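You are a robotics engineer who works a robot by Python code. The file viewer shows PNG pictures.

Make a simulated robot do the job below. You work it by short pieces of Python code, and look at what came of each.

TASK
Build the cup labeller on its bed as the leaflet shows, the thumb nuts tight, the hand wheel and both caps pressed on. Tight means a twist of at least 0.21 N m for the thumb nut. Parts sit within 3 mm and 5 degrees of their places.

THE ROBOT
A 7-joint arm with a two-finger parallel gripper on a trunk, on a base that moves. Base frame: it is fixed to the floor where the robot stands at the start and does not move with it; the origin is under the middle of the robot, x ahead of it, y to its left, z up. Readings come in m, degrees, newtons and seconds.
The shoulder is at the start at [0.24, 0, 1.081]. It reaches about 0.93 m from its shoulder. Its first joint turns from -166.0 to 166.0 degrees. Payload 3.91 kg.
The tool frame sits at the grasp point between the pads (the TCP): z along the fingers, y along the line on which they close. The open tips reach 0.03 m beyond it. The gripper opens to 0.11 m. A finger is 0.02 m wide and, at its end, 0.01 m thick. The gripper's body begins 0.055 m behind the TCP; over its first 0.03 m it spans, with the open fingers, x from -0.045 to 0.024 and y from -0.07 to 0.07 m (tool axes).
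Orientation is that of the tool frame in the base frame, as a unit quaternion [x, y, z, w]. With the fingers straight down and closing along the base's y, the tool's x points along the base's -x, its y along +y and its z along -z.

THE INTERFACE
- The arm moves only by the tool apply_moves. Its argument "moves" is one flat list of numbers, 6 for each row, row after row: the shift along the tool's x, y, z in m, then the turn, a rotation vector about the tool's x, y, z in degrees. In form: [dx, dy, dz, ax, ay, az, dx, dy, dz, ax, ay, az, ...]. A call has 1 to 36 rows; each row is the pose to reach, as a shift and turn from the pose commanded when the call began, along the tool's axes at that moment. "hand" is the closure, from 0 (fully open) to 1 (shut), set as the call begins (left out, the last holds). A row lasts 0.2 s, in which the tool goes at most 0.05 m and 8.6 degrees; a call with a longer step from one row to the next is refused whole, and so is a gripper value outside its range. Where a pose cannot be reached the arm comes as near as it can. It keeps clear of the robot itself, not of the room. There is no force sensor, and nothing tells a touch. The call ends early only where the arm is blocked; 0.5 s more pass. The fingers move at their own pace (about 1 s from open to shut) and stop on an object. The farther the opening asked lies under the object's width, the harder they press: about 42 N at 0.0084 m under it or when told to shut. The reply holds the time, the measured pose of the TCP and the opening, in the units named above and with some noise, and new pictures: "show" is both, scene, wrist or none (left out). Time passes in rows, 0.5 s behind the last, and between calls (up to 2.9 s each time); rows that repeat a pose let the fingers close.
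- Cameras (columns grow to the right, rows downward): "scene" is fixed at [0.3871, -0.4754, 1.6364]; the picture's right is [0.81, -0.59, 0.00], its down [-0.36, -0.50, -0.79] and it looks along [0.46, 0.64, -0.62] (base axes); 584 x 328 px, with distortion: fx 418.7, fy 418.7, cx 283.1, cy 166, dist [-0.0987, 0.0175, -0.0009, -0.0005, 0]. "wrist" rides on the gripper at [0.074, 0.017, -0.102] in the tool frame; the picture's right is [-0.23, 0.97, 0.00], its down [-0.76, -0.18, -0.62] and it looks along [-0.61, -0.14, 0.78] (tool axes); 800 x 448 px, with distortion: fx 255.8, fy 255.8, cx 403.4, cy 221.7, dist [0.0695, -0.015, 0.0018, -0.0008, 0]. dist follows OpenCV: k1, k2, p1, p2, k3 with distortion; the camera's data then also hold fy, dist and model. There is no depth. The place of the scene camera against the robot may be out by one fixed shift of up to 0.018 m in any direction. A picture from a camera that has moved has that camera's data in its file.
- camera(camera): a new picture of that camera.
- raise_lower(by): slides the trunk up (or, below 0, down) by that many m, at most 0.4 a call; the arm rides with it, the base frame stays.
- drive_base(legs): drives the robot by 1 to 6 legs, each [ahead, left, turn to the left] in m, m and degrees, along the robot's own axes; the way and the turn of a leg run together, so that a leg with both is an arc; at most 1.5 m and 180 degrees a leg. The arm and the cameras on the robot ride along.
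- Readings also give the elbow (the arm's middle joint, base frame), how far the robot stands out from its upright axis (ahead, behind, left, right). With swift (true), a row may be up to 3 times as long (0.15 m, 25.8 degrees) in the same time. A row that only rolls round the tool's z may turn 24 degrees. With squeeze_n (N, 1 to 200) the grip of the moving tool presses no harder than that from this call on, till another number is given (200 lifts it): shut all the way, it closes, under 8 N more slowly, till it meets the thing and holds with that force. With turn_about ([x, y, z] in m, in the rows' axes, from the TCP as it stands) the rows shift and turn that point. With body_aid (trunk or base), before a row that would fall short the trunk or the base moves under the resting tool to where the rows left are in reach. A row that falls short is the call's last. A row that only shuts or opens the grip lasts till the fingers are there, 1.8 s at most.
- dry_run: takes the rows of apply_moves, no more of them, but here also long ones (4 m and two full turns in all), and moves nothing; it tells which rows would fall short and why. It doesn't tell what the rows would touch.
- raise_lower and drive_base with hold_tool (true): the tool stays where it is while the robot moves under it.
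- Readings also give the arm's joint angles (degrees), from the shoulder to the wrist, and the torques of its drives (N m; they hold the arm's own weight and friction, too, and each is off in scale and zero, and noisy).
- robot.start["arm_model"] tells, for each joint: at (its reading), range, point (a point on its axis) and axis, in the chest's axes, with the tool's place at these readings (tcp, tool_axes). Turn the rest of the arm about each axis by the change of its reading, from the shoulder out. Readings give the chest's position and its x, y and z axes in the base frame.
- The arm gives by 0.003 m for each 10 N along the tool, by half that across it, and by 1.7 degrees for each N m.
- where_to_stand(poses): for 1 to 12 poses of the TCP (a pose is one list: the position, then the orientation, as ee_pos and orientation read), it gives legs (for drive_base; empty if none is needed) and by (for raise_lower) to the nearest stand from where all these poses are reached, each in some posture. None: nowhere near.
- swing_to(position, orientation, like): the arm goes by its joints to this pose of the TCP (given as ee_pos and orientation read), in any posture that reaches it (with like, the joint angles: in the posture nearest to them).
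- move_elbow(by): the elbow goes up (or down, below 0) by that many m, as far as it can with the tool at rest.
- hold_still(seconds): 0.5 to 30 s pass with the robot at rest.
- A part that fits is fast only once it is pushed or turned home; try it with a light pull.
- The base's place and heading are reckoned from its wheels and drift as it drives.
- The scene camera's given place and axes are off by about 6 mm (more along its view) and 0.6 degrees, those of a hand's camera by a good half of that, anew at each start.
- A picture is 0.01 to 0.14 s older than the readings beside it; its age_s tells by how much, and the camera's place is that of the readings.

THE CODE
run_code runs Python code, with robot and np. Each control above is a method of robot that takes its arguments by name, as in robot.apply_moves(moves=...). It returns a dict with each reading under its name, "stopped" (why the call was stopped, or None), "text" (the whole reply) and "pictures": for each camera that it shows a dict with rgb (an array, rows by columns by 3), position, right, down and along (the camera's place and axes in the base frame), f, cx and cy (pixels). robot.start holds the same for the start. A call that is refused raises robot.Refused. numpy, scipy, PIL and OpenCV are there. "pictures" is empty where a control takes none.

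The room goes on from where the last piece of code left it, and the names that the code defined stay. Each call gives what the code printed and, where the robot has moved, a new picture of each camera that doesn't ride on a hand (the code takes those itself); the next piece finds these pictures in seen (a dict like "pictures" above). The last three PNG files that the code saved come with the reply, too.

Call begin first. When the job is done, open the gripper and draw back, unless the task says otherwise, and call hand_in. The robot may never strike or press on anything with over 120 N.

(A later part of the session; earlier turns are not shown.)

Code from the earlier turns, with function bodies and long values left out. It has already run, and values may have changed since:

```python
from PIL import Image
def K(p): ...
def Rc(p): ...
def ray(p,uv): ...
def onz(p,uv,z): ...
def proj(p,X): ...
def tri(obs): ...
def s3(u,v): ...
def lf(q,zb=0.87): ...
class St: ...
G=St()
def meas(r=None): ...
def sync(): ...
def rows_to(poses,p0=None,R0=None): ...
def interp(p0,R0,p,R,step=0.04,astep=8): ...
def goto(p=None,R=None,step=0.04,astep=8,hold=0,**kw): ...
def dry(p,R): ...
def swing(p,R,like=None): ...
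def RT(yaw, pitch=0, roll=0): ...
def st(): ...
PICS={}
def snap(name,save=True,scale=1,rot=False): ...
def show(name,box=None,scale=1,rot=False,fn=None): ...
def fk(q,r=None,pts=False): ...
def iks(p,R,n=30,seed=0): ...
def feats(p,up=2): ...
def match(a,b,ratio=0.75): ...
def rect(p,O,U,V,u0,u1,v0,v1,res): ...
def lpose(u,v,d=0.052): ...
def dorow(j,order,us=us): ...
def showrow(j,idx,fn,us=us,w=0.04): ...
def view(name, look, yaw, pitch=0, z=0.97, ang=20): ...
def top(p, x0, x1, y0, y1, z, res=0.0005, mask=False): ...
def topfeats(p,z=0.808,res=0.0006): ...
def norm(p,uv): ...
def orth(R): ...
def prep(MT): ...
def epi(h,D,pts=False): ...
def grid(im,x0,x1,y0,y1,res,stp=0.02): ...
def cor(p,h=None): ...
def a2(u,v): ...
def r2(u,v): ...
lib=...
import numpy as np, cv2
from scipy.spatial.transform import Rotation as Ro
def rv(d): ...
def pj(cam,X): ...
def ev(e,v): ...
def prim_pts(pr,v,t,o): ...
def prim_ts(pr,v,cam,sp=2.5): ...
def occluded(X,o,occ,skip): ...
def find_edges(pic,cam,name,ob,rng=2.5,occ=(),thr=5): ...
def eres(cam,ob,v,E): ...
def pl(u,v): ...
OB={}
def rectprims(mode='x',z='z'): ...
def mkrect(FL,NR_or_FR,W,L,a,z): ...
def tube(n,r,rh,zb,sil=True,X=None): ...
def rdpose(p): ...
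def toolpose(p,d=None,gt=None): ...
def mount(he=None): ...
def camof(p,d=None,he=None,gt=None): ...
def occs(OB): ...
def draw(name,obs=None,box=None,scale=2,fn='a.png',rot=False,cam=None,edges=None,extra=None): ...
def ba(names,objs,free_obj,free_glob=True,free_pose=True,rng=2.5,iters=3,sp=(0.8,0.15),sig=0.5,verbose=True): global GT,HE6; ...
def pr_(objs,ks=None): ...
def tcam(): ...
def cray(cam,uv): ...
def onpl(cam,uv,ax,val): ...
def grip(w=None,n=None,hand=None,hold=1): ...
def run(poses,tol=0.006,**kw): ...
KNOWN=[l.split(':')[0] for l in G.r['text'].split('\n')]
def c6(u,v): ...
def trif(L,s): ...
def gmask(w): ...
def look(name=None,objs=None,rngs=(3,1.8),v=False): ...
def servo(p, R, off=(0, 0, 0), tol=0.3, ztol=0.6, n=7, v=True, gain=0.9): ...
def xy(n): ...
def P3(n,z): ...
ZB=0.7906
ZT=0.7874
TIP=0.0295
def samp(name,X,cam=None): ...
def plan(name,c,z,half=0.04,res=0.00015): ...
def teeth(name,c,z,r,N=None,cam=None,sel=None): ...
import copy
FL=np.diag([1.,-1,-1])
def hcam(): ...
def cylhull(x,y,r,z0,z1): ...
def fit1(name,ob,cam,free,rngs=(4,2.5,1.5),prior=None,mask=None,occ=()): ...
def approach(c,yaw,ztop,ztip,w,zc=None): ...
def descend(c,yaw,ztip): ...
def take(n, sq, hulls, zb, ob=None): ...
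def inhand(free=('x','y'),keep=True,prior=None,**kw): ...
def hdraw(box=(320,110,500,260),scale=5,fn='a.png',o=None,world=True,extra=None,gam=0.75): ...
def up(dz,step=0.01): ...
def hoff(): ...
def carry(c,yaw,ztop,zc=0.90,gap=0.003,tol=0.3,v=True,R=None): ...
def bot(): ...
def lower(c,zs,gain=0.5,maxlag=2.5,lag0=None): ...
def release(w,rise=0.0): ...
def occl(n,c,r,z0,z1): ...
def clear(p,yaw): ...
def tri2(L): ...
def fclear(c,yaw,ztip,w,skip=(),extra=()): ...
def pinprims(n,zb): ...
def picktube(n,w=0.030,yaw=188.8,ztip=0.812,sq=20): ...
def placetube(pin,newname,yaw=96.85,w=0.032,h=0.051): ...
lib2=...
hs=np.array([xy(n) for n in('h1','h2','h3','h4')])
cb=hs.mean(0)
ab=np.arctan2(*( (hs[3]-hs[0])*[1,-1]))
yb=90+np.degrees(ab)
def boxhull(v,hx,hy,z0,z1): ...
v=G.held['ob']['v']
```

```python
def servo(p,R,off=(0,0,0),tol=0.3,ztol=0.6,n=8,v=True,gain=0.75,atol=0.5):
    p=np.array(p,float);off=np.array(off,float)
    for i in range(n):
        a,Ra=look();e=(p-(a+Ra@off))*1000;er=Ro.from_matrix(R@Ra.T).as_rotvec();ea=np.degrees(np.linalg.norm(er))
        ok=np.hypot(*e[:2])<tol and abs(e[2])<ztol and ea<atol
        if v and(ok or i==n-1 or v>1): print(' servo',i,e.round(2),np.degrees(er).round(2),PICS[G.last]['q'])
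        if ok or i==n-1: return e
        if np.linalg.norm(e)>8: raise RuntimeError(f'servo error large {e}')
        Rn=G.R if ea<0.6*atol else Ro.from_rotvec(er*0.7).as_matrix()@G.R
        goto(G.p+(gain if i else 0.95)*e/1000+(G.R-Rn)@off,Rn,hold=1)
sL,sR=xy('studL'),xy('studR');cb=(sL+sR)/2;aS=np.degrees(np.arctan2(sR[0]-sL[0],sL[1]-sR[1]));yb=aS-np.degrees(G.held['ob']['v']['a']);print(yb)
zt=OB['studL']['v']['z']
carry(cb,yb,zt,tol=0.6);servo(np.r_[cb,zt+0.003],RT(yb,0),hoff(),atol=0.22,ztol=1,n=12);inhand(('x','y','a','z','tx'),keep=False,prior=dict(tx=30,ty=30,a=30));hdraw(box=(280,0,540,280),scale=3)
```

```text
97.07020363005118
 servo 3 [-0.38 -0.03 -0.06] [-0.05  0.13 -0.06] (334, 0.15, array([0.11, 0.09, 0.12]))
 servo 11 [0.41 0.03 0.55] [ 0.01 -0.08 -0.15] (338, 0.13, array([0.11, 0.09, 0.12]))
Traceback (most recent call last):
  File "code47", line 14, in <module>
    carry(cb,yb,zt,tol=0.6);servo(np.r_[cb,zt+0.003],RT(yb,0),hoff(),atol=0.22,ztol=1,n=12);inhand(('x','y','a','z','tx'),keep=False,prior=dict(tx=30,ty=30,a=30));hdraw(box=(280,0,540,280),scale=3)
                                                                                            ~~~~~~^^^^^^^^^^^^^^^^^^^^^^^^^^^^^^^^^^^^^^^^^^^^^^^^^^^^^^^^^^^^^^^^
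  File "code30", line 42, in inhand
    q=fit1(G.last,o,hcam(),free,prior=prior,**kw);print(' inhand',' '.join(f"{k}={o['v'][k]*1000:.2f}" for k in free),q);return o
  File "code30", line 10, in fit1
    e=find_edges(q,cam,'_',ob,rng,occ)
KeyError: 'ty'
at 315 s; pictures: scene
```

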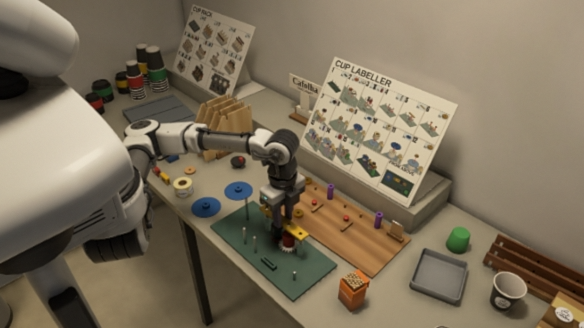

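```python
inhand(('x','y','a','z','tx','ty'),keep=False,prior=dict(tx=30,ty=30,a=30))
ok=lower(cb,[zt+0.001,zt-0.001,zt-0.003,zt-0.006],maxlag=2);inhand(('x','y','a','z','tx','ty'),keep=False,prior=dict(tx=30,ty=30,a=30));hdraw(box=(280,0,540,280),scale=3,world=False)
```

```text
inhand x=-0.42 y=0.13 a=-1575.89 z=-24.17 tx=-2.91 ty=-0.41 (119, 0.2, array([ 0.07,  0.09,  1.82,  0.25,  5.76, 23.35]))
  z 865.9 lag 0.16 rlag -1.67 e [0.53 0.08] (339, 0.14) 0.0271 [15.43, -10.03, 0.87]
  z 863.9 lag 0.86 rlag -0.27 e [-0.28 -0.87] (349, 0.12) 0.0271 [15.54, -9.84, 1.04]
  z 861.9 lag 0.03 rlag -1.17 e [-0.65  0.22] (344, 0.14) 0.0271 [16.24, -9.91, 1.18]
  z 858.9 lag 0.83 rlag -0.07 e [-0.14  0.05] (347, 0.15) 0.0271 [16.06, -10.14, 0.68]
 inhand x=-0.35 y=0.14 a=-1575.67 z=-24.14 tx=-1.99 ty=3.21 (119, 0.22, array([ 0.06,  0.09,  1.82,  0.26,  5.93, 23.17]))
at 317 s; pictures: scene, a.png
```

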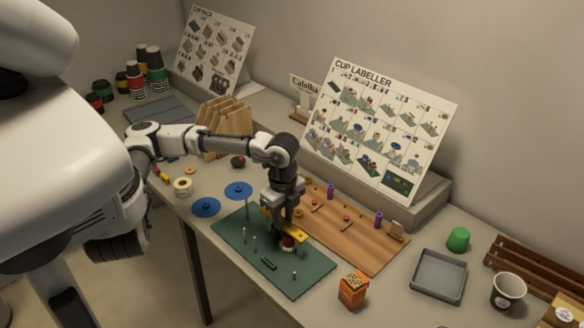

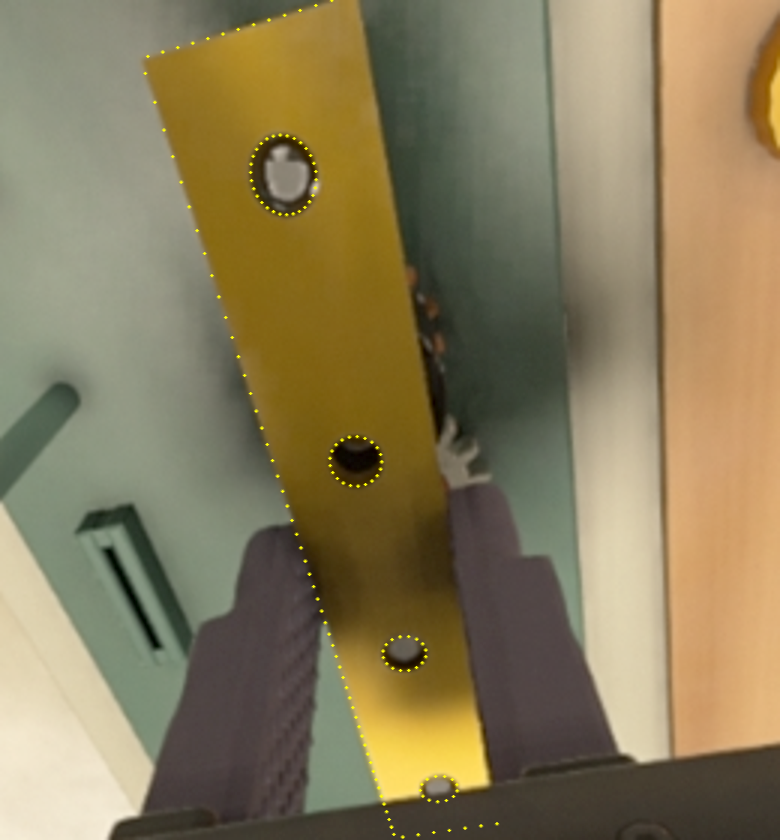

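```python
ok=lower(cb,[0.853,0.849,0.845,ZB+0.0512],maxlag=2.5,gain=0.4,lag0=G.lag0+0.0003);inhand(('x','y','a','z','tx','ty'),keep=False,prior=dict(tx=30,ty=30,a=30))
if ok:
    release(0.044);goto(G.p+[0,0,0.06],step=0.02,hold=1)
    OB['bar']=G.gone;OB['bar']['v'].update(x=cb[0],y=cb[1],a=np.radians(aS),z=ZB+0.051+0.0064);OB['bar']['prims']=rectprims('far')
    for n in('studL','studR','pinO'): pinprims(n,ZB+0.0585)
    OB['pinO']['prims']=OB['pinO']['prims'][:1]
    for n in('sl1','sl2','spool'): OB[n]['prims']=[]
    OB['drum']['prims']=[('circ','rt','zs','all')]
    for i,t in enumerate(np.linspace(-0.066,0.066,12)): occl(f'o_bar{i}',cb+t*np.array([-np.sin(np.radians(aS)),np.cos(np.radians(aS))]),0.0125,ZB+0.050,ZB+0.0565)
    look();o=copy.deepcopy(OB['bar']);print(fit1(G.last,o,camof(PICS[G.last]),('x','y','a','z')),o['v']);hdraw(box=(250,0,560,260),scale=3,fn='b.png')
```

```text
z 853.0 lag 0.75 rlag -1.30 e [-0.27  0.07] (362, 0.15) 0.0271 [15.42, -9.98, 1.11]
  z 849.0 lag -0.26 rlag -2.00 e [-0.2   0.05] (367, 0.14) 0.0271 [15.41, -10.24, 1.35]
  z 845.0 lag 0.44 rlag -0.90 e [-0.6  -0.79] (373, 0.15) 0.0271 [15.2, -9.81, 1.33]
  z 841.8 lag 0.36 rlag -1.00 e [0.05 0.17] (378, 0.17) 0.0271 [15.38, -9.66, 1.16]
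 inhand x=-0.30 y=0.32 a=-1573.91 z=-24.58 tx=9.86 ty=12.84 (102, 0.24, array([ 0.07,  0.11,  2.  ,  0.33,  6.37, 25.23]))
(56, 0.1, array([0.13, 0.15, 2.04, 0.54])) {'x': np.float64(0.8306528900079103), 'y': np.float64(0.161868484433558), 'a': np.float64(0.11983662769525111), 'W': 0.028, 'L': 0.158, 'z': np.float64(0.8489368686413459), 'rh': 0.0045}
at 322 s; pictures: scene, b.png
```

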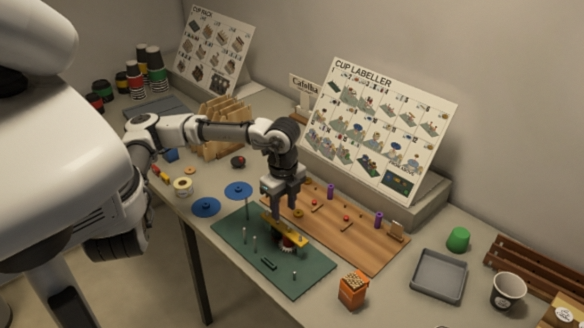

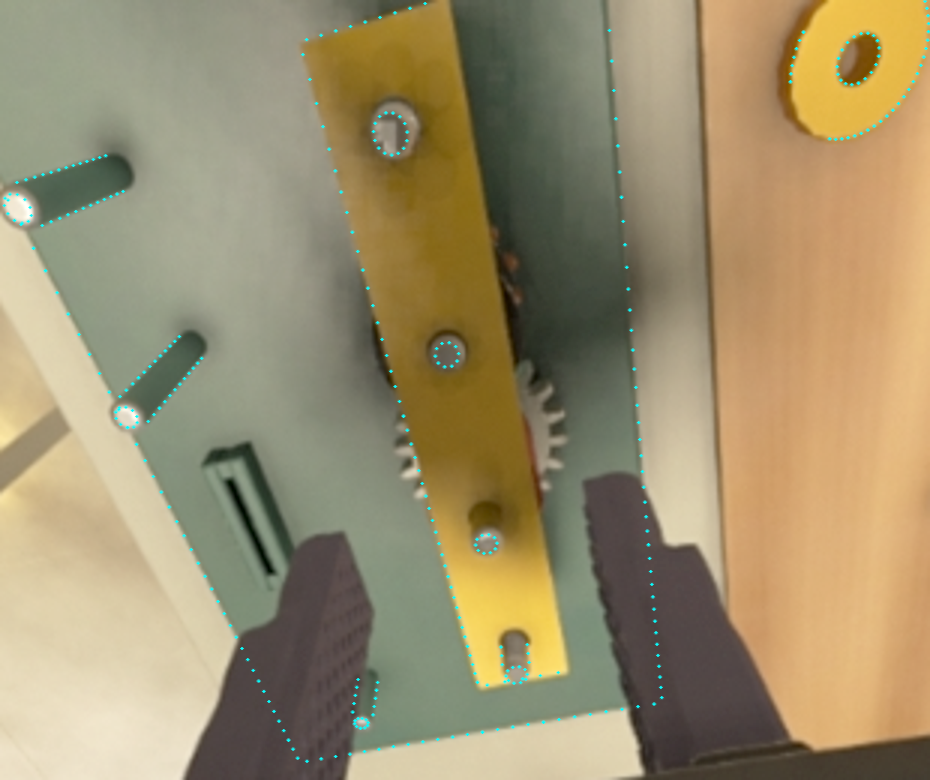

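```python
OB['bar']['v'].update(x=0.83065,y=0.1619,z=0.8482)
def picknut(n,yaw,w=0.044,sq=25):
    c=xy(n);v=OB[n]['v'];print('clear',fclear(c,yaw,ZT+0.002,w,(n,)),clear(P3(n,ZT+0.002+TIP),yaw))
    approach(c,yaw,v['z'],None,w);descend(c,yaw,ZT+0.0025)
    take(n,sq,[(v['r']+0.0005,ZT,v['z'])],ZT)
    h=G.held['ob'];h['v']['zb']=G.held['zb'];h['prims']=[('circ','r','z','x'),('circ','rh','z','all')]
    inhand(keep=False);up(0.03);look();inhand();inhand(('x','y','z','tx','ty'),keep=False,prior=dict(tx=30,ty=30))
picknut('nutB',200);i1=hdraw(box=(350,120,470,240),scale=5,fn=None)
c=xy('studL');zt=OB['studL']['v']['z']
carry(c,280,zt);inhand(keep=False);st()
ok=lower(c,[zt+0.001,zt-0.001,zt-0.003,zt-0.005],maxlag=1.6);inhand(('x','y','z','tx','ty'),keep=False,prior=dict(tx=30,ty=30));i2=hdraw(box=(350,120,470,240),scale=5,fn=None)
Image.fromarray(np.hstack([i1,i2])).save('a.png')
```

```text
clear (20.2, 'rib') 104
 servo 1 [-0.18  0.53 -0.41] [-0.1   0.26  0.09] (331, 0.18, array([0.06, 0.11, 0.1 ]))
 servo 7 [ 0.27 -1.31 -0.45] [-0.12  0.32  0.08] (323, 0.2, array([0.04, 0.09, 0.08]))
closed w 0.0293 tool moved [ 0.62 -0.45  0.17] expected in hand [  0.3    1.32 -18.3 ]
 inhand x=0.53 y=-0.01 (56, 0.24, array([0.1 , 0.14]))
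 inhand x=0.47 y=0.04 (56, 0.2, array([0.1 , 0.13]))
 inhand x=0.21 y=0.08 z=-18.74 tx=-7.12 ty=5.41 (54, 0.17, array([ 0.88,  0.21,  1.48, 23.71, 20.45]))
 servo 1 [-0.13  0.26 -0.49] [-0.21 -0.26 -0.15] (463, 0.14, array([0.07, 0.08, 0.11]))
 inhand x=0.89 y=0.03 (56, 0.32, array([0.13, 0.2 ]))
t 338.4 pos [0.8218 0.2256 0.9003] err [-1.5299 -0.6512 -2.0899] aerr [0.57 0.28 0.35] w 0.0293 
 q [-68.8, 82.4, 87.2, 124.7, -85.3, -96.9, -148.3] tq [0.96, 15.56, -9.99, 0.92, 0.07, -0.11, 0.08] elbow [0.5569, 0.4691, 1.0698]
  z 865.9 lag 0.09 rlag -1.80 e [-0.13  0.34] (468, 0.13) 0.0293 [15.62, -9.98, 0.93]
  z 863.9 lag -0.18 rlag -1.70 e [-0.08  0.39] (467, 0.14) 0.0293 [15.58, -9.86, 0.99]
  z 861.9 lag -0.01 rlag -1.30 e [-0.07  0.29] (472, 0.14) 0.0293 [15.46, -9.93, 1.07]
  z 859.9 lag 0.71 rlag -1.00 e [ 0.64 -0.4 ] (471, 0.14) 0.0293 [15.27, -10.07, 1.29]
 inhand x=-0.36 y=0.17 z=-20.19 tx=0.82 ty=-15.80 (55, 0.3, array([ 0.96,  0.27,  1.6 , 25.4 , 22.39]))
at 341 s; pictures: scene, a.png
```

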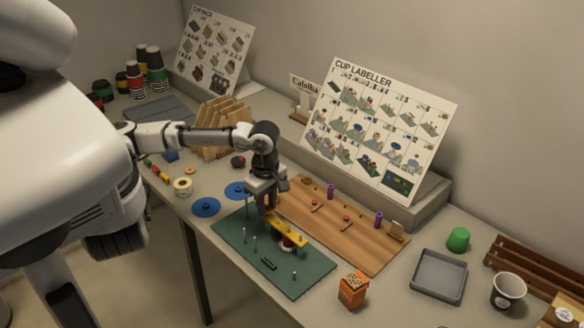

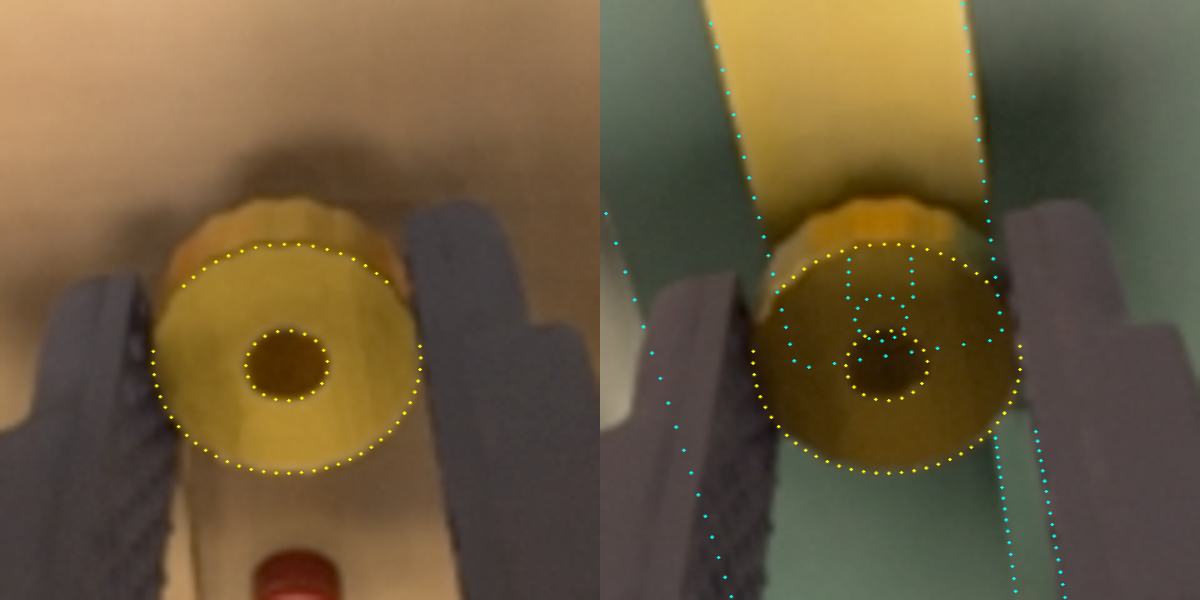

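```python
ok=lower(c,[0.858,0.8565,0.855,0.8535,0.852,0.8505,0.849],maxlag=1.5,lag0=G.lag0,gain=0.3);inhand(keep=False);hdraw(box=(350,120,470,240),scale=5);print(bot())
```

```text
z 858.0 lag 0.74 rlag -2.13 e [ 0.62 -0.38] (472, 0.14) 0.0293 [15.37, -9.8, 1.16]
  z 856.5 lag 1.40 rlag 0.17 e [ 0.06 -0.1 ] (469, 0.15) 0.0293 [15.98, -10.23, 1.33]
  z 855.0 lag 1.20 rlag 0.47 e [ 0.08 -0.2 ] (472, 0.14) 0.0293 [15.42, -9.74, 1.04]
  z 853.5 lag 1.49 rlag 0.77 e [ 0.04 -0.22] (475, 0.15) 0.0293 [15.35, -9.96, 1.15]
  z 852.0 lag 1.65 rlag -0.13 e [ 0.08 -0.16] (476, 0.14) 0.0293 [15.2, -8.99, 0.82]
  HELD UP
 inhand x=0.81 y=-0.24 (54, 0.34, array([0.13, 0.18]))
[0.8229 0.2253 0.8537]
at 343 s; pictures: scene, a.png
```

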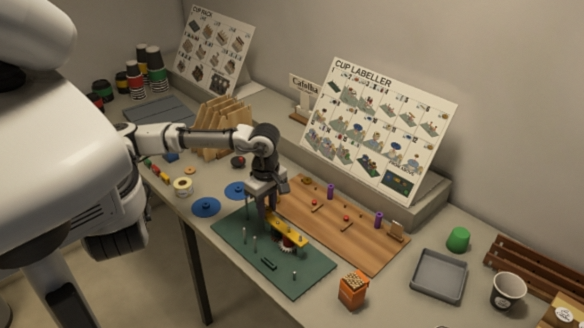

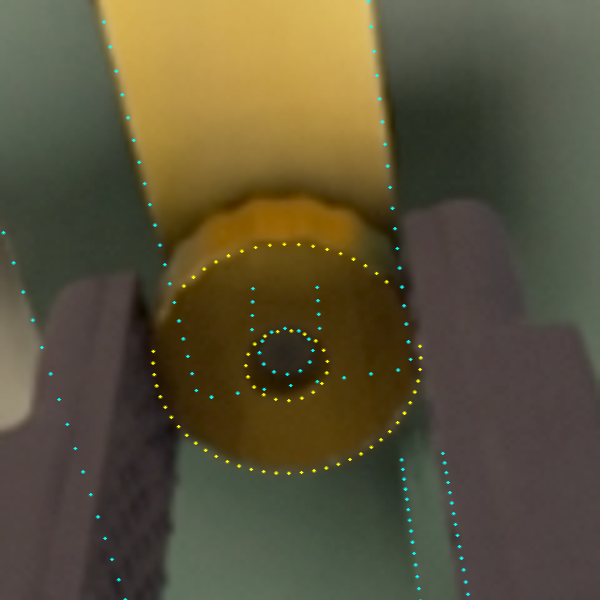

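```python
def yawof(R): H=R@FL;return np.degrees(np.arctan2(H[1,0],H[0,0]))
def wrap(a): return (a+180)%360-180
def rep(c,tag=''):
    look();b=bot();tq=G.r['joint torques']
    print(f"{tag} yaw {yawof(G.R)%360:.0f} ylag {wrap(yawof(G.tR)-yawof(G.R)):.2f} ry {wrap(yawof(PICS[G.last]['rd'][1])-yawof(G.R)):.2f} zb {b[2]*1000:.1f} lag {(G.tp[2]-G.p[2])*1000:.2f} e",((c-b[:2])*1000).round(1),'tq',tq[1:4],tq[6],'q7',G.r['joint angles'][6],'w',G.r['width'],PICS[G.last]['q'][:2])
def turn(c,da,dz=0.,gain=0.3,astep=10):
    b=bot();e=np.array(c)-b[:2];off=hoff();Rn=rv([0,0,-da])@G.R
    goto(G.p+np.r_[np.clip(gain*e,-.0005,.0005),dz]+(G.R-Rn)@off,Rn,astep=astep,hold=1);rep(c)
rep(c);goto(G.p+[0,0,-0.0015],hold=1);rep(c)
for i in range(4): turn(c,20)
```

```text
yaw 280 ylag 0.25 ry 0.18 zb 853.7 lag 0.09 e [ 0.1 -0.2] tq [15.2, -8.99, 0.82] 0.11 q7 -147.9 w 0.0293 (476, 0.14)
 yaw 280 ylag 0.25 ry 0.18 zb 853.7 lag 1.59 e [ 0.1 -0.2] tq [14.62, -8.09, 0.73] 0.1 q7 -147.9 w 0.0293 (476, 0.15)
 yaw 260 ylag 0.51 ry 0.36 zb 853.4 lag 1.34 e [ 0.1 -0.2] tq [15.11, -7.92, 0.96] 0.11 q7 -128.2 w 0.0293 (373, 0.15)
 yaw 240 ylag 0.20 ry -0.03 zb 853.2 lag 1.10 e [ 0.1 -0.4] tq [15.02, -8.49, 0.54] 0.06 q7 -107.9 w 0.0293 (489, 0.21)
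 yaw 220 ylag 0.13 ry 0.12 zb 853.3 lag 1.18 e [-0.1 -0.2] tq [14.74, -8.68, 0.61] 0.12 q7 -88.2 w 0.0293 (550, 0.19)
 yaw 200 ylag 0.17 ry 0.16 zb 853.1 lag 1.02 e [-0.1 -0.2] tq [15.08, -9.26, 0.57] 0.15 q7 -68.3 w 0.0293 (519, 0.17)
at 347 s; pictures: scene
```

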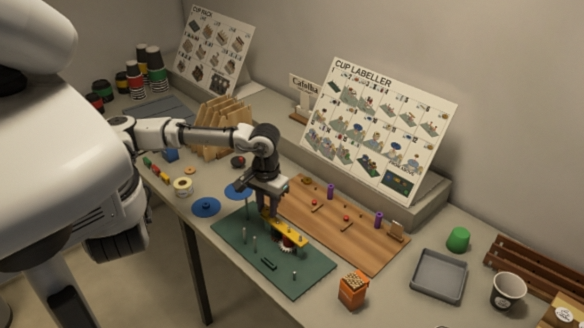

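```python
def screw(c,lagt=0.9,da=20,qmax=160,tqs=0.3):
    while G.r['joint angles'][6]+da<qmax:
        lag=(G.tp[2]-G.p[2])*1000
        turn(c,da,dz=np.clip((lag-lagt)*0.6-0.15*da/20,-0.6,0.4)/1000)
        if abs(G.r['joint torques'][6]-0.07)>tqs: print('TWIST');return True
    return False
screw(c)
```

```text
yaw 180 ylag 0.58 ry 0.35 zb 853.0 lag 1.04 e [-0.1 -0.1] tq [14.53, -8.19, 1.51] 0.1 q7 -48.6 w 0.0293 (524, 0.16)
 yaw 160 ylag 0.26 ry 0.07 zb 853.0 lag 1.07 e [-0.2 -0.1] tq [14.93, -8.38, 0.54] 0.11 q7 -28.3 w 0.0293 (372, 0.15)
 yaw 140 ylag 0.25 ry 0.20 zb 852.9 lag 1.02 e [-0.1  0. ] tq [14.11, -8.86, 0.4] 0.15 q7 -8.7 w 0.0293 (414, 0.18)
 yaw 120 ylag 0.37 ry 0.20 zb 852.7 lag 0.86 e [-0.   0.3] tq [14.33, -8.72, 0.63] 0.1 q7 11.2 w 0.0293 (445, 0.21)
 yaw 100 ylag 0.14 ry 0.14 zb 852.7 lag 1.08 e [-0.3  0.1] tq [14.64, -8.53, 0.67] 0.11 q7 31.2 w 0.0293 (323, 0.13)
 yaw 80 ylag 0.21 ry 0.10 zb 852.6 lag 1.03 e [-0.2  0.1] tq [14.12, -7.81, 0.73] 0.1 q7 51.2 w 0.0293 (272, 0.17)
 yaw 60 ylag 0.24 ry 0.15 zb 852.7 lag 1.16 e [-0.1  0.2] tq [14.63, -8.01, -0.03] 0.11 q7 71.2 w 0.0293 (211, 0.13)
 yaw 40 ylag 0.19 ry 0.10 zb 852.3 lag 0.72 e [0.  0.1] tq [14.96, -8.03, -0.11] 0.09 q7 91.3 w 0.0293 (306, 0.17)
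 yaw 20 ylag 0.40 ry 0.32 zb 852.2 lag 0.94 e [0.2 0.1] tq [14.5, -8.56, 1.24] 0.09 q7 111.1 w 0.0293 (638, 0.18)
 yaw 360 ylag 0.42 ry 0.27 zb 852.1 lag 0.91 e [ 0.2 -0.1] tq [14.33, -7.84, 0.9] 0.09 q7 131.1 w 0.0293 (672, 0.22)
 yaw 340 ylag 0.24 ry 0.14 zb 851.9 lag 0.86 e [ 0.1 -0.3] tq [14.01, -7.75, 1.31] 0.13 q7 151.3 w 0.0293 (420, 0.17)
at 355 s; pictures: scene
```

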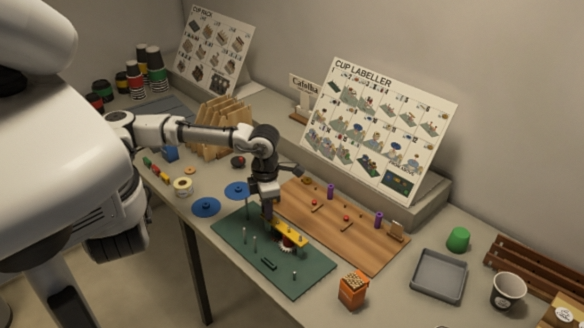

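```python
def regrip(c,yaw=285,w=0.042,sq=25,above=0.0025):
    zb=bot()[2];h=G.held;goto(G.p+[0,0,0.0009],hold=1);grip(w,hold=1)
    q7=G.r['joint angles'][6];y0=yawof(G.R);y0=y0+360*round(((122-q7)-y0)/360)
    p=np.r_[G.p[:2]+(c-G.tp[:2]),G.p[2]]
    n=int(np.ceil(abs(yaw-y0)/20));run([(p,RT(y0+(yaw-y0)*(i+1)/n,0)) for i in range(n)]+[(p,RT(yaw,0))])
    servo(np.r_[c,zb+above+TIP],RT(yaw,0),tol=0.45,ztol=0.8,n=5)
    H=G.tR@FL;d=H.T@(np.r_[c,zb]-G.tp);v=h['ob']['v'];hh=v['z']-h['zb'];v.update(x=d[0],y=0,z=d[2]+hh,zb=d[2]);h['zb']=d[2]
    grip(hand=1,n=sq,hold=2);G.r=robot.hold_still(seconds=0.5);rep(c,'regrip')
regrip(c);screw(c,da=25)
```

```text
servo 4 [-0.38  0.01  0.48] [-0.    0.28 -0.  ] (485, 0.16, array([0.06, 0.07, 0.1 ]))
regrip yaw 285 ylag 0.02 ry -0.01 zb 851.7 lag -1.21 e [-0.   0.1] tq [15.61, -9.78, 1.2] 0.08 q7 -152.8 w 0.0288 (498, 0.15)
 yaw 260 ylag 0.12 ry 0.07 zb 851.5 lag -0.85 e [0.1 0.1] tq [15.88, -10.37, 0.59] 0.12 q7 -128.0 w 0.0288 (373, 0.16)
 yaw 235 ylag 0.22 ry 0.21 zb 851.3 lag -0.39 e [ 0.2 -0. ] tq [16.04, -10.02, 0.99] 0.14 q7 -103.2 w 0.0288 (619, 0.25)
 yaw 210 ylag 0.11 ry 0.11 zb 851.2 lag 0.10 e [ 0.2 -0.1] tq [15.6, -8.83, 0.71] 0.12 q7 -78.3 w 0.0288 (456, 0.18)
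 yaw 185 ylag -0.07 ry -0.11 zb 851.1 lag 0.57 e [ 0.1 -0.2] tq [15.06, -8.32, 0.78] 0.11 q7 -53.2 w 0.0288 (525, 0.17)
 yaw 160 ylag 0.13 ry 0.14 zb 851.0 lag 0.86 e [-0.  -0.2] tq [15.18, -8.32, 0.91] 0.13 q7 -28.5 w 0.0288 (382, 0.14)
 yaw 135 ylag -0.03 ry -0.10 zb 850.8 lag 0.93 e [ 0.  -0.1] tq [15.02, -8.46, 0.64] 0.09 q7 -3.6 w 0.0288 (434, 0.19)
 yaw 110 ylag 0.16 ry 0.03 zb 850.7 lag 0.90 e [-0.2 -0.2] tq [14.56, -8.03, 0.58] 0.14 q7 21.1 w 0.0288 (405, 0.17)
 yaw 85 ylag 0.14 ry 0.14 zb 850.6 lag 0.99 e [-0.3 -0.2] tq [14.03, -8.11, 0.43] 0.11 q7 46.1 w 0.029 (331, 0.18)
 yaw 60 ylag 0.04 ry 0.04 zb 850.6 lag 1.20 e [-0.3 -0.1] tq [13.98, -7.83, 1.73] 0.12 q7 71.0 w 0.029 (215, 0.1)
 yaw 35 ylag -0.16 ry -0.06 zb 850.1 lag 0.64 e [-0.  0.] tq [14.53, -8.17, 1.55] 0.11 q7 96.3 w 0.029 (380, 0.21)
 yaw 10 ylag 0.02 ry -0.08 zb 849.9 lag 0.84 e [-0. -0.] tq [14.36, -8.26, 0.8] 0.11 q7 121.3 w 0.029 (720, 0.23)
 yaw 345 ylag 0.15 ry 0.07 zb 849.9 lag 1.01 e [-0. -0.] tq [14.61, -7.99, 0.76] 0.12 q7 146.1 w 0.029 (465, 0.16)
at 375 s; pictures: scene
```

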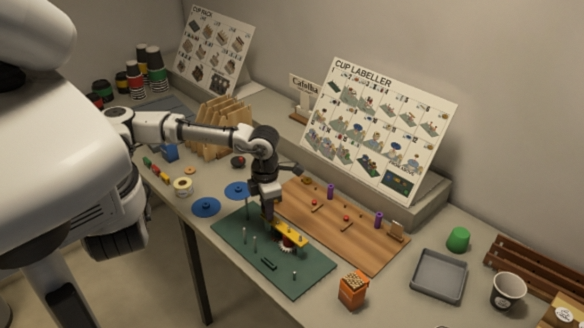

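```python
regrip(c);screw(c,da=12,lagt=0.4,tqs=0.16);hdraw(box=(350,120,470,240),scale=5);
```

```text
servo 1 [ 0.02 -0.23 -0.33] [-0.14  0.23 -0.13] (471, 0.16, array([0.06, 0.07, 0.1 ]))
regrip yaw 285 ylag 0.28 ry 0.30 zb 849.9 lag -0.69 e [-0.   0.1] tq [15.59, -9.71, 1.34] 0.07 q7 -152.7 w 0.029 (494, 0.16)
 yaw 273 ylag 0.38 ry 0.19 zb 849.8 lag -0.21 e [0.1 0. ] tq [15.52, -8.86, 1.36] 0.14 q7 -140.6 w 0.029 (405, 0.14)
 yaw 261 ylag 0.28 ry 0.16 zb 849.7 lag 0.09 e [0.1 0.1] tq [15.06, -10.05, 0.25] 0.12 q7 -128.3 w 0.029 (374, 0.17)
 yaw 249 ylag 0.17 ry 0.13 zb 849.5 lag 0.19 e [ 0.2 -0. ] tq [15.47, -9.73, 0.16] 0.14 q7 -116.5 w 0.029 (337, 0.17)
 yaw 237 ylag -0.00 ry -0.09 zb 849.5 lag 0.38 e [ 0.2 -0.1] tq [15.67, -9.65, -0.07] 0.1 q7 -104.4 w 0.029 (559, 0.25)
 yaw 225 ylag 0.21 ry 0.11 zb 849.4 lag 0.39 e [ 0.2 -0.1] tq [15.64, -8.61, -0.08] 0.12 q7 -92.6 w 0.029 (583, 0.2)
 yaw 213 ylag -0.02 ry -0.10 zb 849.4 lag 0.52 e [ 0.2 -0.1] tq [15.9, -9.3, -0.06] 0.1 q7 -80.6 w 0.029 (482, 0.21)
 yaw 201 ylag 0.13 ry 0.06 zb 849.3 lag 0.47 e [ 0.2 -0.2] tq [15.85, -9.4, 0.35] 0.12 q7 -68.8 w 0.029 (495, 0.17)
 yaw 189 ylag 0.03 ry -0.09 zb 849.3 lag 0.45 e [ 0.1 -0.2] tq [15.42, -9.37, 0.59] 0.12 q7 -56.7 w 0.029 (520, 0.16)
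 yaw 177 ylag 0.13 ry 0.02 zb 849.2 lag 0.46 e [ 0.1 -0.1] tq [14.77, -9.6, 0.7] 0.11 q7 -44.9 w 0.029 (534, 0.16)
 yaw 165 ylag 0.03 ry -0.08 zb 849.2 lag 0.48 e [ 0.  -0.2] tq [15.11, -9.36, 0.83] 0.13 q7 -33.1 w 0.029 (452, 0.17)
 yaw 153 ylag -0.15 ry -0.09 zb 849.2 lag 0.51 e [-0.1 -0.1] tq [15.37, -9.27, 0.8] 0.04 q7 -21.1 w 0.029 (372, 0.14)
 yaw 141 ylag 0.16 ry 0.11 zb 849.1 lag 0.42 e [ 0.  -0.1] tq [14.87, -9.73, 0.83] 0.1 q7 -9.3 w 0.0289 (420, 0.2)
 yaw 129 ylag 0.10 ry -0.00 zb 848.9 lag 0.37 e [-0.  0.] tq [15.41, -9.62, 0.76] 0.12 q7 2.6 w 0.0289 (412, 0.21)
 yaw 117 ylag 0.04 ry -0.03 zb 848.9 lag 0.48 e [-0.2 -0.1] tq [15.11, -10.1, 0.36] 0.13 q7 14.4 w 0.0289 (430, 0.22)
 yaw 105 ylag 0.15 ry 0.05 zb 848.9 lag 0.49 e [-0.2 -0. ] tq [14.36, -8.42, 1.6] 0.15 q7 26.2 w 0.0289 (368, 0.17)
 yaw 93 ylag 0.13 ry 0.06 zb 848.8 lag 0.37 e [-0.2 -0. ] tq [14.72, -9.17, 1.6] 0.13 q7 38.1 w 0.0289 (357, 0.15)
 yaw 81 ylag 0.16 ry 0.02 zb 848.8 lag 0.48 e [-0.2  0.1] tq [14.49, -9.09, 1.17] 0.13 q7 49.9 w 0.0289 (264, 0.18)
 yaw 69 ylag 0.20 ry 0.14 zb 848.7 lag 0.49 e [0.  0.1] tq [14.72, -9.27, 1.58] 0.13 q7 61.8 w 0.0289 (239, 0.14)
 yaw 57 ylag 0.19 ry 0.07 zb 848.7 lag 0.50 e [-0.1  0.1] tq [14.86, -9.8, 0.62] 0.12 q7 74.0 w 0.0289 (241, 0.17)
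 yaw 45 ylag 0.06 ry 0.09 zb 848.6 lag 0.42 e [0.  0.2] tq [15.37, -9.25, 0.81] 0.13 q7 86.3 w 0.0289 (291, 0.17)
 yaw 33 ylag -0.03 ry -0.13 zb 848.4 lag 0.32 e [0.2 0.2] tq [14.69, -9.65, 0.69] 0.12 q7 98.4 w 0.0287 (395, 0.22)
 yaw 21 ylag -0.02 ry -0.12 zb 848.4 lag 0.42 e [0.3 0.1] tq [14.5, -8.16, 0.62] 0.15 q7 110.5 w 0.0287 (639, 0.19)
 yaw 9 ylag 0.20 ry 0.13 zb 848.3 lag 0.45 e [ 0.2 -0. ] tq [14.89, -9.52, 0.39] 0.12 q7 122.3 w 0.0287 (723, 0.23)
 yaw 357 ylag 0.12 ry 0.02 zb 848.3 lag 0.45 e [ 0.2 -0.1] tq [15.11, -9.51, 0.55] 0.14 q7 134.4 w 0.0287 (610, 0.22)
 yaw 345 ylag 0.03 ry -0.14 zb 848.3 lag 0.50 e [ 0.2 -0.1] tq [14.67, -8.89, 0.72] 0.12 q7 146.6 w 0.0287 (462, 0.16)
 yaw 333 ylag -0.00 ry -0.20 zb 848.4 lag 0.64 e [-0.  -0.3] tq [15.69, -9.71, -0.32] 0.09 q7 158.8 w 0.0287 (353, 0.11)
at 401 s; pictures: scene, a.png
```

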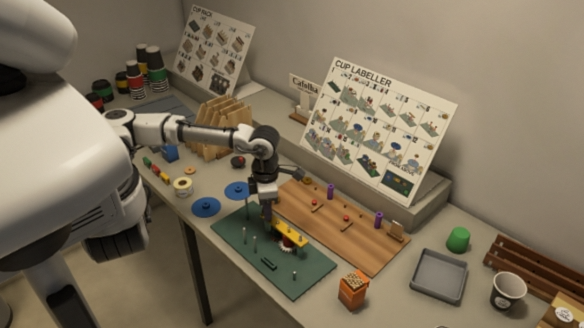

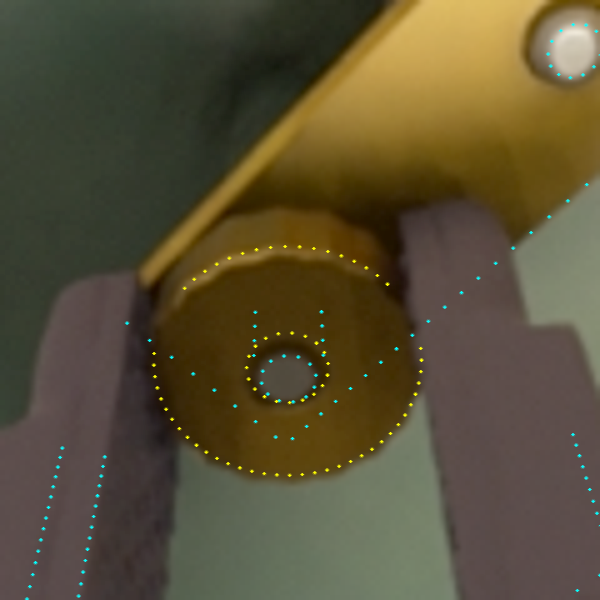

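```python
def nutz(c,z0):
    o=dict(v=dict(x=c[0],y=c[1],z=z0,r=0.0148,rh=0.0045),prims=[('circ','r','z','x')]);q=fit1(G.last,o,camof(PICS[G.last]),('z',),rngs=(3,2,1.5));return o['v']['z'],q
def rep(c,tag=''):
    look();b=bot();tq=G.r['joint torques'];G.line=f"{tag} yaw {yawof(G.R)%360:.0f} ylag {wrap(yawof(G.tR)-yawof(G.R)):.2f} zb {b[2]*1000:.1f} nutz {(nutz(c,b[2]+0.0141)[0]-0.0141)*1000:.1f} lag {(G.tp[2]-G.p[2])*1000:.1f} e {((c-b[:2])*1000).round(1)} tq7 {tq[6]} w {G.r['width']}"
    if tag: print(G.line)
def screw(c,lagt=0.9,da=20,qmax=160,tqs=0.3,every=4):
    i=0
    while G.r['joint angles'][6]+da<qmax:
        lag=(G.tp[2]-G.p[2])*1000
        turn(c,da,dz=np.clip((lag-lagt)*0.6-0.11*da/20,-0.6,0.4)/1000);i+=1
        hit=abs(G.r['joint torques'][6]-0.07)>tqs
        if hit or i%every==0: print(G.line)
        if hit: print('TWIST');return True
    print(G.line);return False
def regrip(c,yaw=285,w=0.042,sq=25,above=0.0028):
    zb=bot()[2];h=G.held;goto(G.p+[0,0,max(0,G.tp[2]-G.p[2])+0.0003],hold=1);grip(w,hold=1);look();z1=nutz(c,zb+0.0141)[0]-0.0141
    q7=G.r['joint angles'][6];y0=yawof(G.R);y0=y0+360*round(((122-q7)-y0)/360)
    p=np.r_[G.p[:2]+(c-G.tp[:2]),G.p[2]]
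    n=int(np.ceil(abs(yaw-y0)/20));run([(p,RT(y0+(yaw-y0)*(i+1)/n,0)) for i in range(n)]+[(p,RT(yaw,0))])
    servo(np.r_[c,z1+above+TIP],RT(yaw,0),tol=0.45,ztol=0.8,n=5,v=False);z2=nutz(c,z1+0.0141)[0]-0.0141;print('nut underside',zb,z1,z2);zb=(z1+z2)/2
    H=G.tR@FL;d=H.T@(np.r_[c,zb]-G.tp);v=h['ob']['v'];hh=v['z']-h['zb'];v.update(x=d[0],y=0,z=d[2]+hh,zb=d[2]);h['zb']=d[2]
    grip(hand=1,n=sq,hold=2);G.r=robot.hold_still(seconds=0.5);rep(c,'regrip')
regrip(c);screw(c,da=12,lagt=0.3,tqs=0.16);hdraw(box=(350,120,470,240),scale=5);
```

```text
nut underside 0.84835830952994 0.8500384077548172 0.8501184028709945
regrip yaw 285 ylag 0.16 zb 850.1 nutz 850.0 lag -0.7 e [0.2 0. ] tq7 0.09 w 0.0289
 yaw 237 ylag -0.01 zb 849.8 nutz 849.8 lag 0.5 e [0.8 0.8] tq7 0.13 w 0.0284
 yaw 189 ylag -0.18 zb 849.5 nutz 850.0 lag 0.3 e [ 1.  -0.1] tq7 0.12 w 0.0284
 yaw 141 ylag 0.19 zb 849.1 nutz 849.3 lag 0.2 e [ 0.4 -0.4] tq7 0.15 w 0.0284
 yaw 93 ylag -0.18 zb 848.8 nutz 848.9 lag 0.3 e [-0.2 -0.3] tq7 0.11 w 0.0284
 yaw 45 ylag 0.11 zb 848.6 nutz 849.1 lag 0.3 e [-0.3 -0.1] tq7 0.14 w 0.0284
 yaw 357 ylag 0.17 zb 848.3 nutz 849.2 lag 0.3 e [-0.1  0. ] tq7 0.12 w 0.0284
 yaw 333 ylag 0.42 zb 848.3 nutz 849.0 lag 0.4 e [-0.2 -0. ] tq7 0.15 w 0.0284
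at 431 s; pictures: scene, a.png
```

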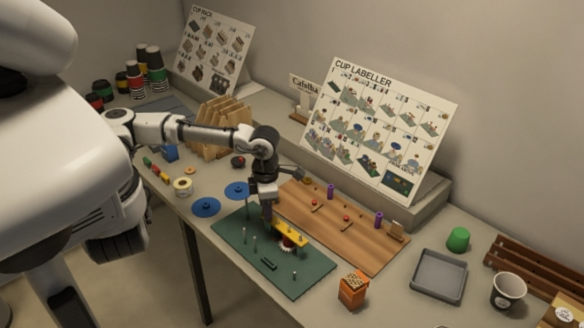

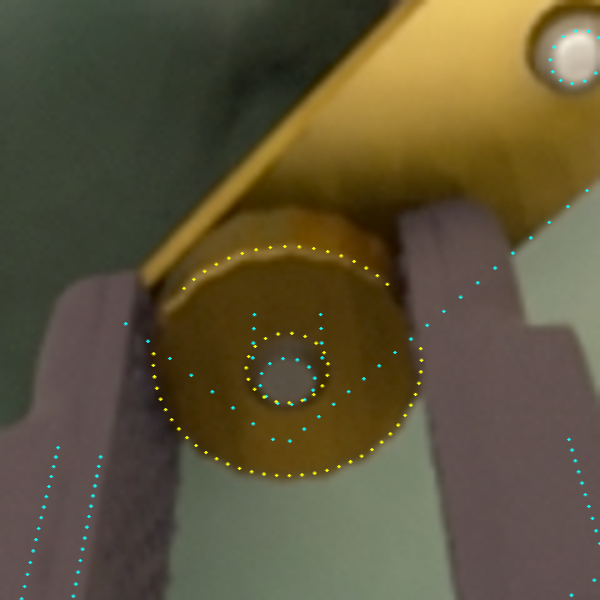

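```python
regrip(c);hit=screw(c,da=10,lagt=0.0,tqs=0.16)
```

```text
Traceback (most recent call last):
  File "code57", line 2, in <module>
    regrip(c);hit=screw(c,da=10,lagt=0.0,tqs=0.16)
    ~~~~~~^^^
  File "code56", line 20, in regrip
    n=int(np.ceil(abs(yaw-y0)/20));run([(p,RT(y0+(yaw-y0)*(i+1)/n,0)) for i in range(n)]+[(p,RT(yaw,0))])
                                   ~~~^^^^^^^^^^^^^^^^^^^^^^^^^^^^^^^^^^^^^^^^^^^^^^^^^^^^^^^^^^^^^^^^^^^
  File "code26", line 8, in run
    r=robot.apply_moves(moves=rows_to(ch),**kw); G.r=r
Refused: row 1 steps farther than a row can; nothing moved
at 432 s; pictures: scene
```

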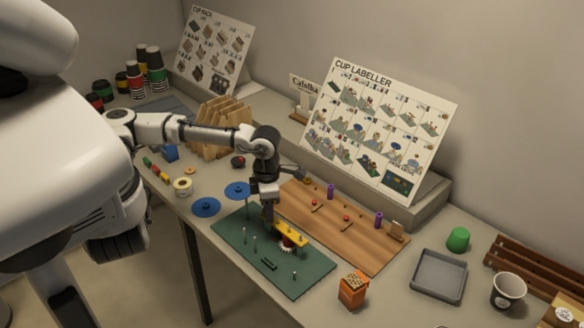

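```python
def regrip(c,yaw=285,w=0.042,sq=25,above=0.0028):
    zb=bot()[2];h=G.held;goto(G.p+[0,0,max(0,G.tp[2]-G.p[2])+0.0003],hold=1)
    if G.r['width']<w-0.003: grip(w,hold=1)
    look();z1=nutz(c,zb+0.0141)[0]-0.0141
    q7=G.r['joint angles'][6];y0=yawof(G.R);y0=y0+360*round(((122-q7)-y0)/360)
    p=np.r_[G.p[:2]+(c-G.tp[:2]),G.p[2]];Rs=G.R.copy()
    n=int(np.ceil(abs(yaw-y0)/8));ps=[(p,rv([0,0,(yaw-y0)*(i+1)/n])@Rs) for i in range(n)];run(ps+ps[-1:])
    servo(np.r_[c,z1+above+TIP],RT(yaw,0),tol=0.45,ztol=0.8,n=5,v=False);z2=nutz(c,z1+0.0141)[0]-0.0141;print('nut underside',round(zb,4),round(z1,4),round(z2,4));zb=(z1+z2)/2
    H=G.tR@FL;d=H.T@(np.r_[c,zb]-G.tp);v=h['ob']['v'];hh=v['z']-h['zb'];v.update(x=d[0],y=0,z=d[2]+hh,zb=d[2]);h['zb']=d[2]
    grip(hand=1,n=sq,hold=2);G.r=robot.hold_still(seconds=0.5);rep(c,'regrip')
def turn(c,da,dz=0.,gain=0.3,astep=8):
    b=bot();e=np.array(c)-b[:2];off=hoff();Rn=rv([0,0,-da])@G.R
    goto(G.p+np.r_[np.clip(gain*e,-.0005,.0005),dz]+(G.R-Rn)@off,Rn,astep=astep,hold=1);rep(c)
regrip(c);hit=screw(c,da=8,lagt=0.0,tqs=0.16,every=5)
```

```text
nut underside 0.8475 0.8488 0.8491
regrip yaw 285 ylag -0.04 zb 849.0 nutz 849.1 lag -1.1 e [0.2 0.1] tq7 0.07 w 0.029
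 yaw 245 ylag 0.01 zb 848.8 nutz 848.4 lag -0.0 e [ 0.3 -0.1] tq7 0.1 w 0.029
 yaw 205 ylag -0.03 zb 848.6 nutz 849.2 lag 0.0 e [ 0.2 -0.2] tq7 0.11 w 0.029
 yaw 165 ylag 0.01 zb 848.5 nutz 848.6 lag 0.0 e [ 0.1 -0.2] tq7 0.1 w 0.029
 yaw 125 ylag 0.15 zb 848.2 nutz 848.1 lag -0.0 e [-0.1 -0.1] tq7 0.14 w 0.029
 yaw 85 ylag 0.05 zb 848.0 nutz 848.0 lag 0.1 e [-0.2  1.1] tq7 0.17 w 0.0284
 yaw 53 ylag 0.17 zb 848.0 nutz 847.9 lag 0.0 e [0.4 0.8] tq7 0.24 w 0.0284
TWIST
at 460 s; pictures: scene
```

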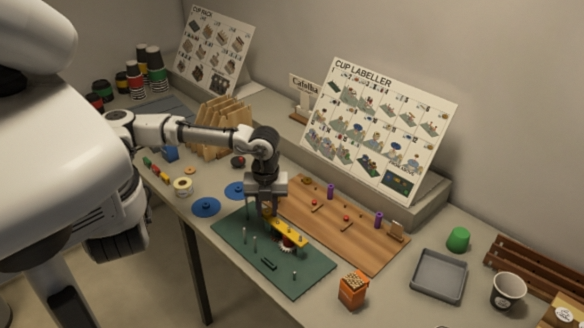

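```python
def tighten(c,goal=0.48,da=4,n=25):
    for i in range(n):
        if G.r['joint angles'][6]+da>165: return False
        turn(c,da);t=G.r['joint torques'][6];print(G.line)
        if t>=goal: return True
    return False
tighten(c,n=14);hdraw(box=(350,120,470,240),scale=5,world=False);
```

```text
yaw 49 ylag 0.47 zb 847.9 nutz 848.0 lag -0.0 e [0.5 0.9] tq7 0.22 w 0.0284
 yaw 45 ylag -0.09 zb 847.9 nutz 847.9 lag -0.1 e [0.4 0.8] tq7 0.21 w 0.0284
 yaw 41 ylag 0.21 zb 847.8 nutz 847.9 lag -0.1 e [0.4 0.7] tq7 0.14 w 0.0284
 yaw 37 ylag -0.06 zb 847.7 nutz 847.8 lag -0.2 e [0.5 0.6] tq7 0.23 w 0.0284
 yaw 33 ylag 0.32 zb 847.7 nutz 848.0 lag -0.3 e [0.8 0.5] tq7 0.12 w 0.0284
 yaw 29 ylag 0.25 zb 847.7 nutz 847.9 lag -0.3 e [0.7 0.6] tq7 0.25 w 0.0284
 yaw 25 ylag -0.09 zb 847.7 nutz 848.0 lag -0.2 e [0.8 0.5] tq7 0.24 w 0.0284
 yaw 21 ylag 0.18 zb 847.7 nutz 847.9 lag -0.3 e [0.7 0.3] tq7 0.27 w 0.0287
OFF None [-4.3985 -4.2313  0.2198] 0.347155095943319 [-69.2, 87.9, 93.4, 124.7, -86.3, -88.3, 114.5] [-1.01, 17.12, -9.61, -2.55, 1.95, -0.71, 0.26]
Traceback (most recent call last):
  File "code59", line 5, in tighten
    turn(c,da);t=G.r['joint torques'][6];print(G.line)
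    ~~~~^^^^^^
  File "code58", line 14, in turn
    goto(G.p+np.r_[np.clip(gain*e,-.0005,.0005),dz]+(G.R-Rn)@off,Rn,astep=astep,hold=1);rep(c)
    ~~~~^^^^^^^^^^^^^^^^^^^^^^^^^^^^^^^^^^^^^^^^^^^^^^^^^^^^^^^^^^^^^^^^^^^^^^^^^^^^^^^
  File "code4", line 42, in goto
    return run(ps,**kw)
  File "code26", line 14, in run
    print('OFF',r['stopped'],(p_-G.p)*1000,ea,r['joint angles'],r['joint torques']); sync(); raise RuntimeError('move ended off its aim')
                                                                                             ^^^^^^^^^^^^^^^^^^^^^^^^^^^^^^^^^^^^^^^^^^^^
RuntimeError: move ended off its aim
at 464 s; pictures: scene
```

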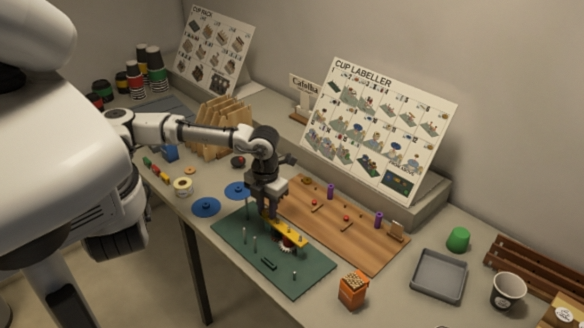

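```python
pm=G.p.copy();G.p=pm-np.array([-4.3985,-4.2313,0.2198])/1000
goto(pm,hold=2);st();rep(c,'relieved')
i1=hdraw(box=(350,120,470,240),scale=5,world=False,fn=None)
grip(0.042,hold=1);G.r=robot.hold_still(seconds=0.5);st();rep(c,'open');i2=hdraw(box=(350,120,470,240),scale=5,world=False,fn=None)
Image.fromarray(np.hstack([i1,i2])).save('a.png')
```

```text
t 465.1 pos [0.8208 0.2253 0.8802] err [-0.2 -0.1  0. ] aerr [ 0.44 -0.63 -0.23] w 0.0284 
 q [-69.4, 87.9, 93.3, 125.4, -85.6, -88.2, 114.0] tq [1.12, 14.92, -8.28, 2.55, -1.06, -0.87, 0.13] elbow [0.5564, 0.4721, 1.0974]
relieved yaw 17 ylag -0.11 zb 847.6 nutz 847.9 lag -0.6 e [0.5 0.2] tq7 0.13 w 0.0284
t 466.2 pos [0.8206 0.2242 0.8799] err [-0.4 -1.2 -0.3] aerr [ 0.62 -0.25 -0.11] w 0.0424 
 q [-69.1, 88.0, 93.4, 125.5, -85.8, -88.6, 113.7] tq [1.08, 15.87, -9.95, 0.53, 0.07, -0.15, 0.05] elbow [0.556, 0.471, 1.097]
open yaw 17 ylag -0.15 zb 847.6 nutz 848.2 lag -0.6 e [2.6 1.5] tq7 0.05 w 0.0424
at 466 s; pictures: scene, a.png
```

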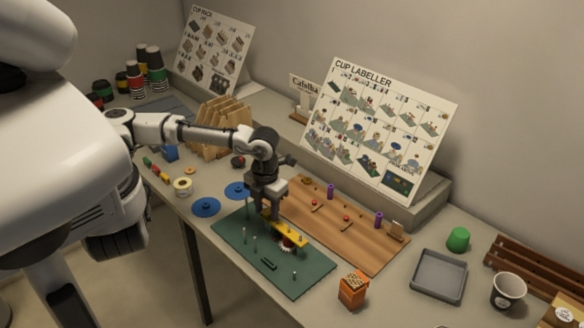

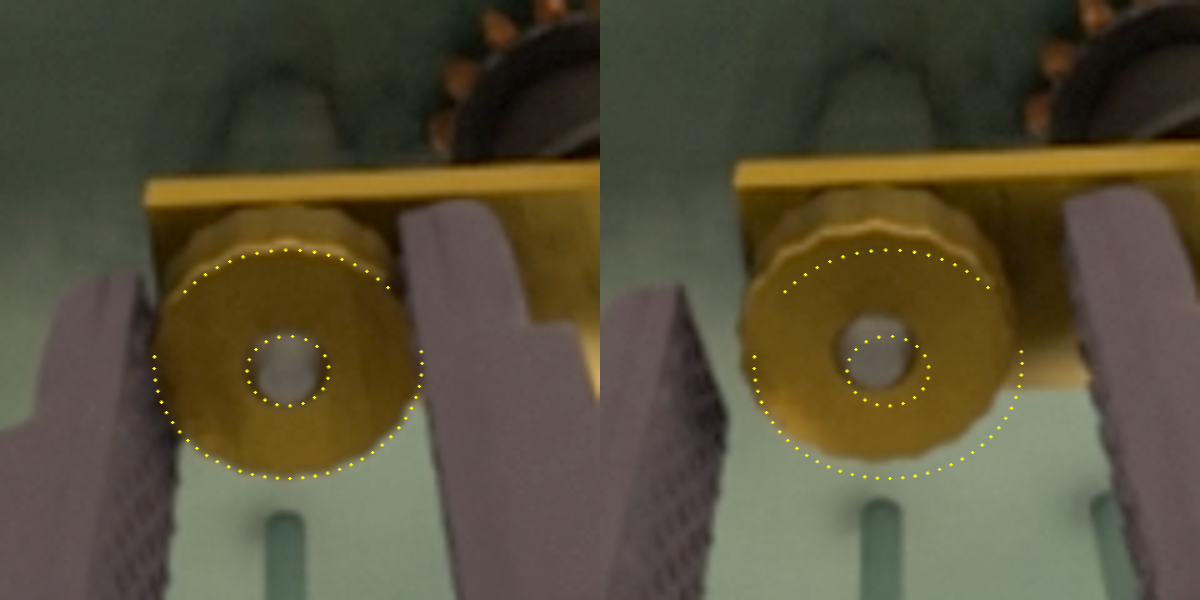

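```python
def run(poses,tol=0.008,**kw):
    for i in range(0,len(poses),36):
        ch=poses[i:i+36]
        r=robot.apply_moves(moves=rows_to(ch),**kw); G.r=r
        G.p,G.R=np.array(ch[-1][0]),ch[-1][1]
        p_,R_=meas();ea=np.degrees(Ro.from_matrix(R_@G.R.T).magnitude())
        extra=[l for l in r['text'].split('\n') if l.split(':')[0] not in KNOWN]
        if extra: print('REPLY',extra)
        if r['stopped'] or np.linalg.norm(p_-G.p)>tol or ea>3:
            print('OFF',r['stopped'],(p_-G.p)*1000,ea,r['joint angles'],r['joint torques']); G.pc=(G.p.copy(),G.R.copy())
            if r['stopped'] or extra: sync()
            raise RuntimeError('move ended off its aim')
    return r
def flute(c,z,N=None,name=None):
    name=name or G.last;cam=camof(PICS[name]);a0=np.arctan2(*(cam[0][:2]-c)[::-1]);th=a0+np.radians(np.arange(-60,60,0.5));out=0
    rr=np.array([0.0140,0.0144,0.0148,0.0152])[:,None];X=np.stack([c[0]+rr*np.cos(th),c[1]+rr*np.sin(th),np.full((4,len(th)),z)],-1)
    I=samp(name,X).astype(float).sum(2);I-=np.array([np.polyval(np.polyfit(th-a0,i,4),th-a0) for i in I]);w=np.hanning(len(th))
    f=lambda n:((I*w)@np.exp(1j*n*th))
    if N is None: return [(n,round(float(np.linalg.norm(f(n))))) for n in range(12,26)]
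    return f(N)
print(flute(c,0.8621))
regrip(c,yaw=60,sq=200,above=0.0025);print(flute(c,0.8621))
```

```text
[(12, 618), (13, 1116), (14, 1640), (15, 2196), (16, 2734), (17, 3124), (18, 3220), (19, 2951), (20, 2363), (21, 1616), (22, 923), (23, 505), (24, 424), (25, 415)]
nut underside 0.8476 0.8481 0.8479
regrip yaw 60 ylag -0.30 zb 848.1 nutz 848.1 lag -0.1 e [-0.3  0.1] tq7 0.1 w 0.0286
[(12, 1105), (13, 1148), (14, 1219), (15, 1385), (16, 1663), (17, 1969), (18, 2170), (19, 2166), (20, 1934), (21, 1541), (22, 1115), (23, 783), (24, 581), (25, 434)]
at 470 s; pictures: scene
```

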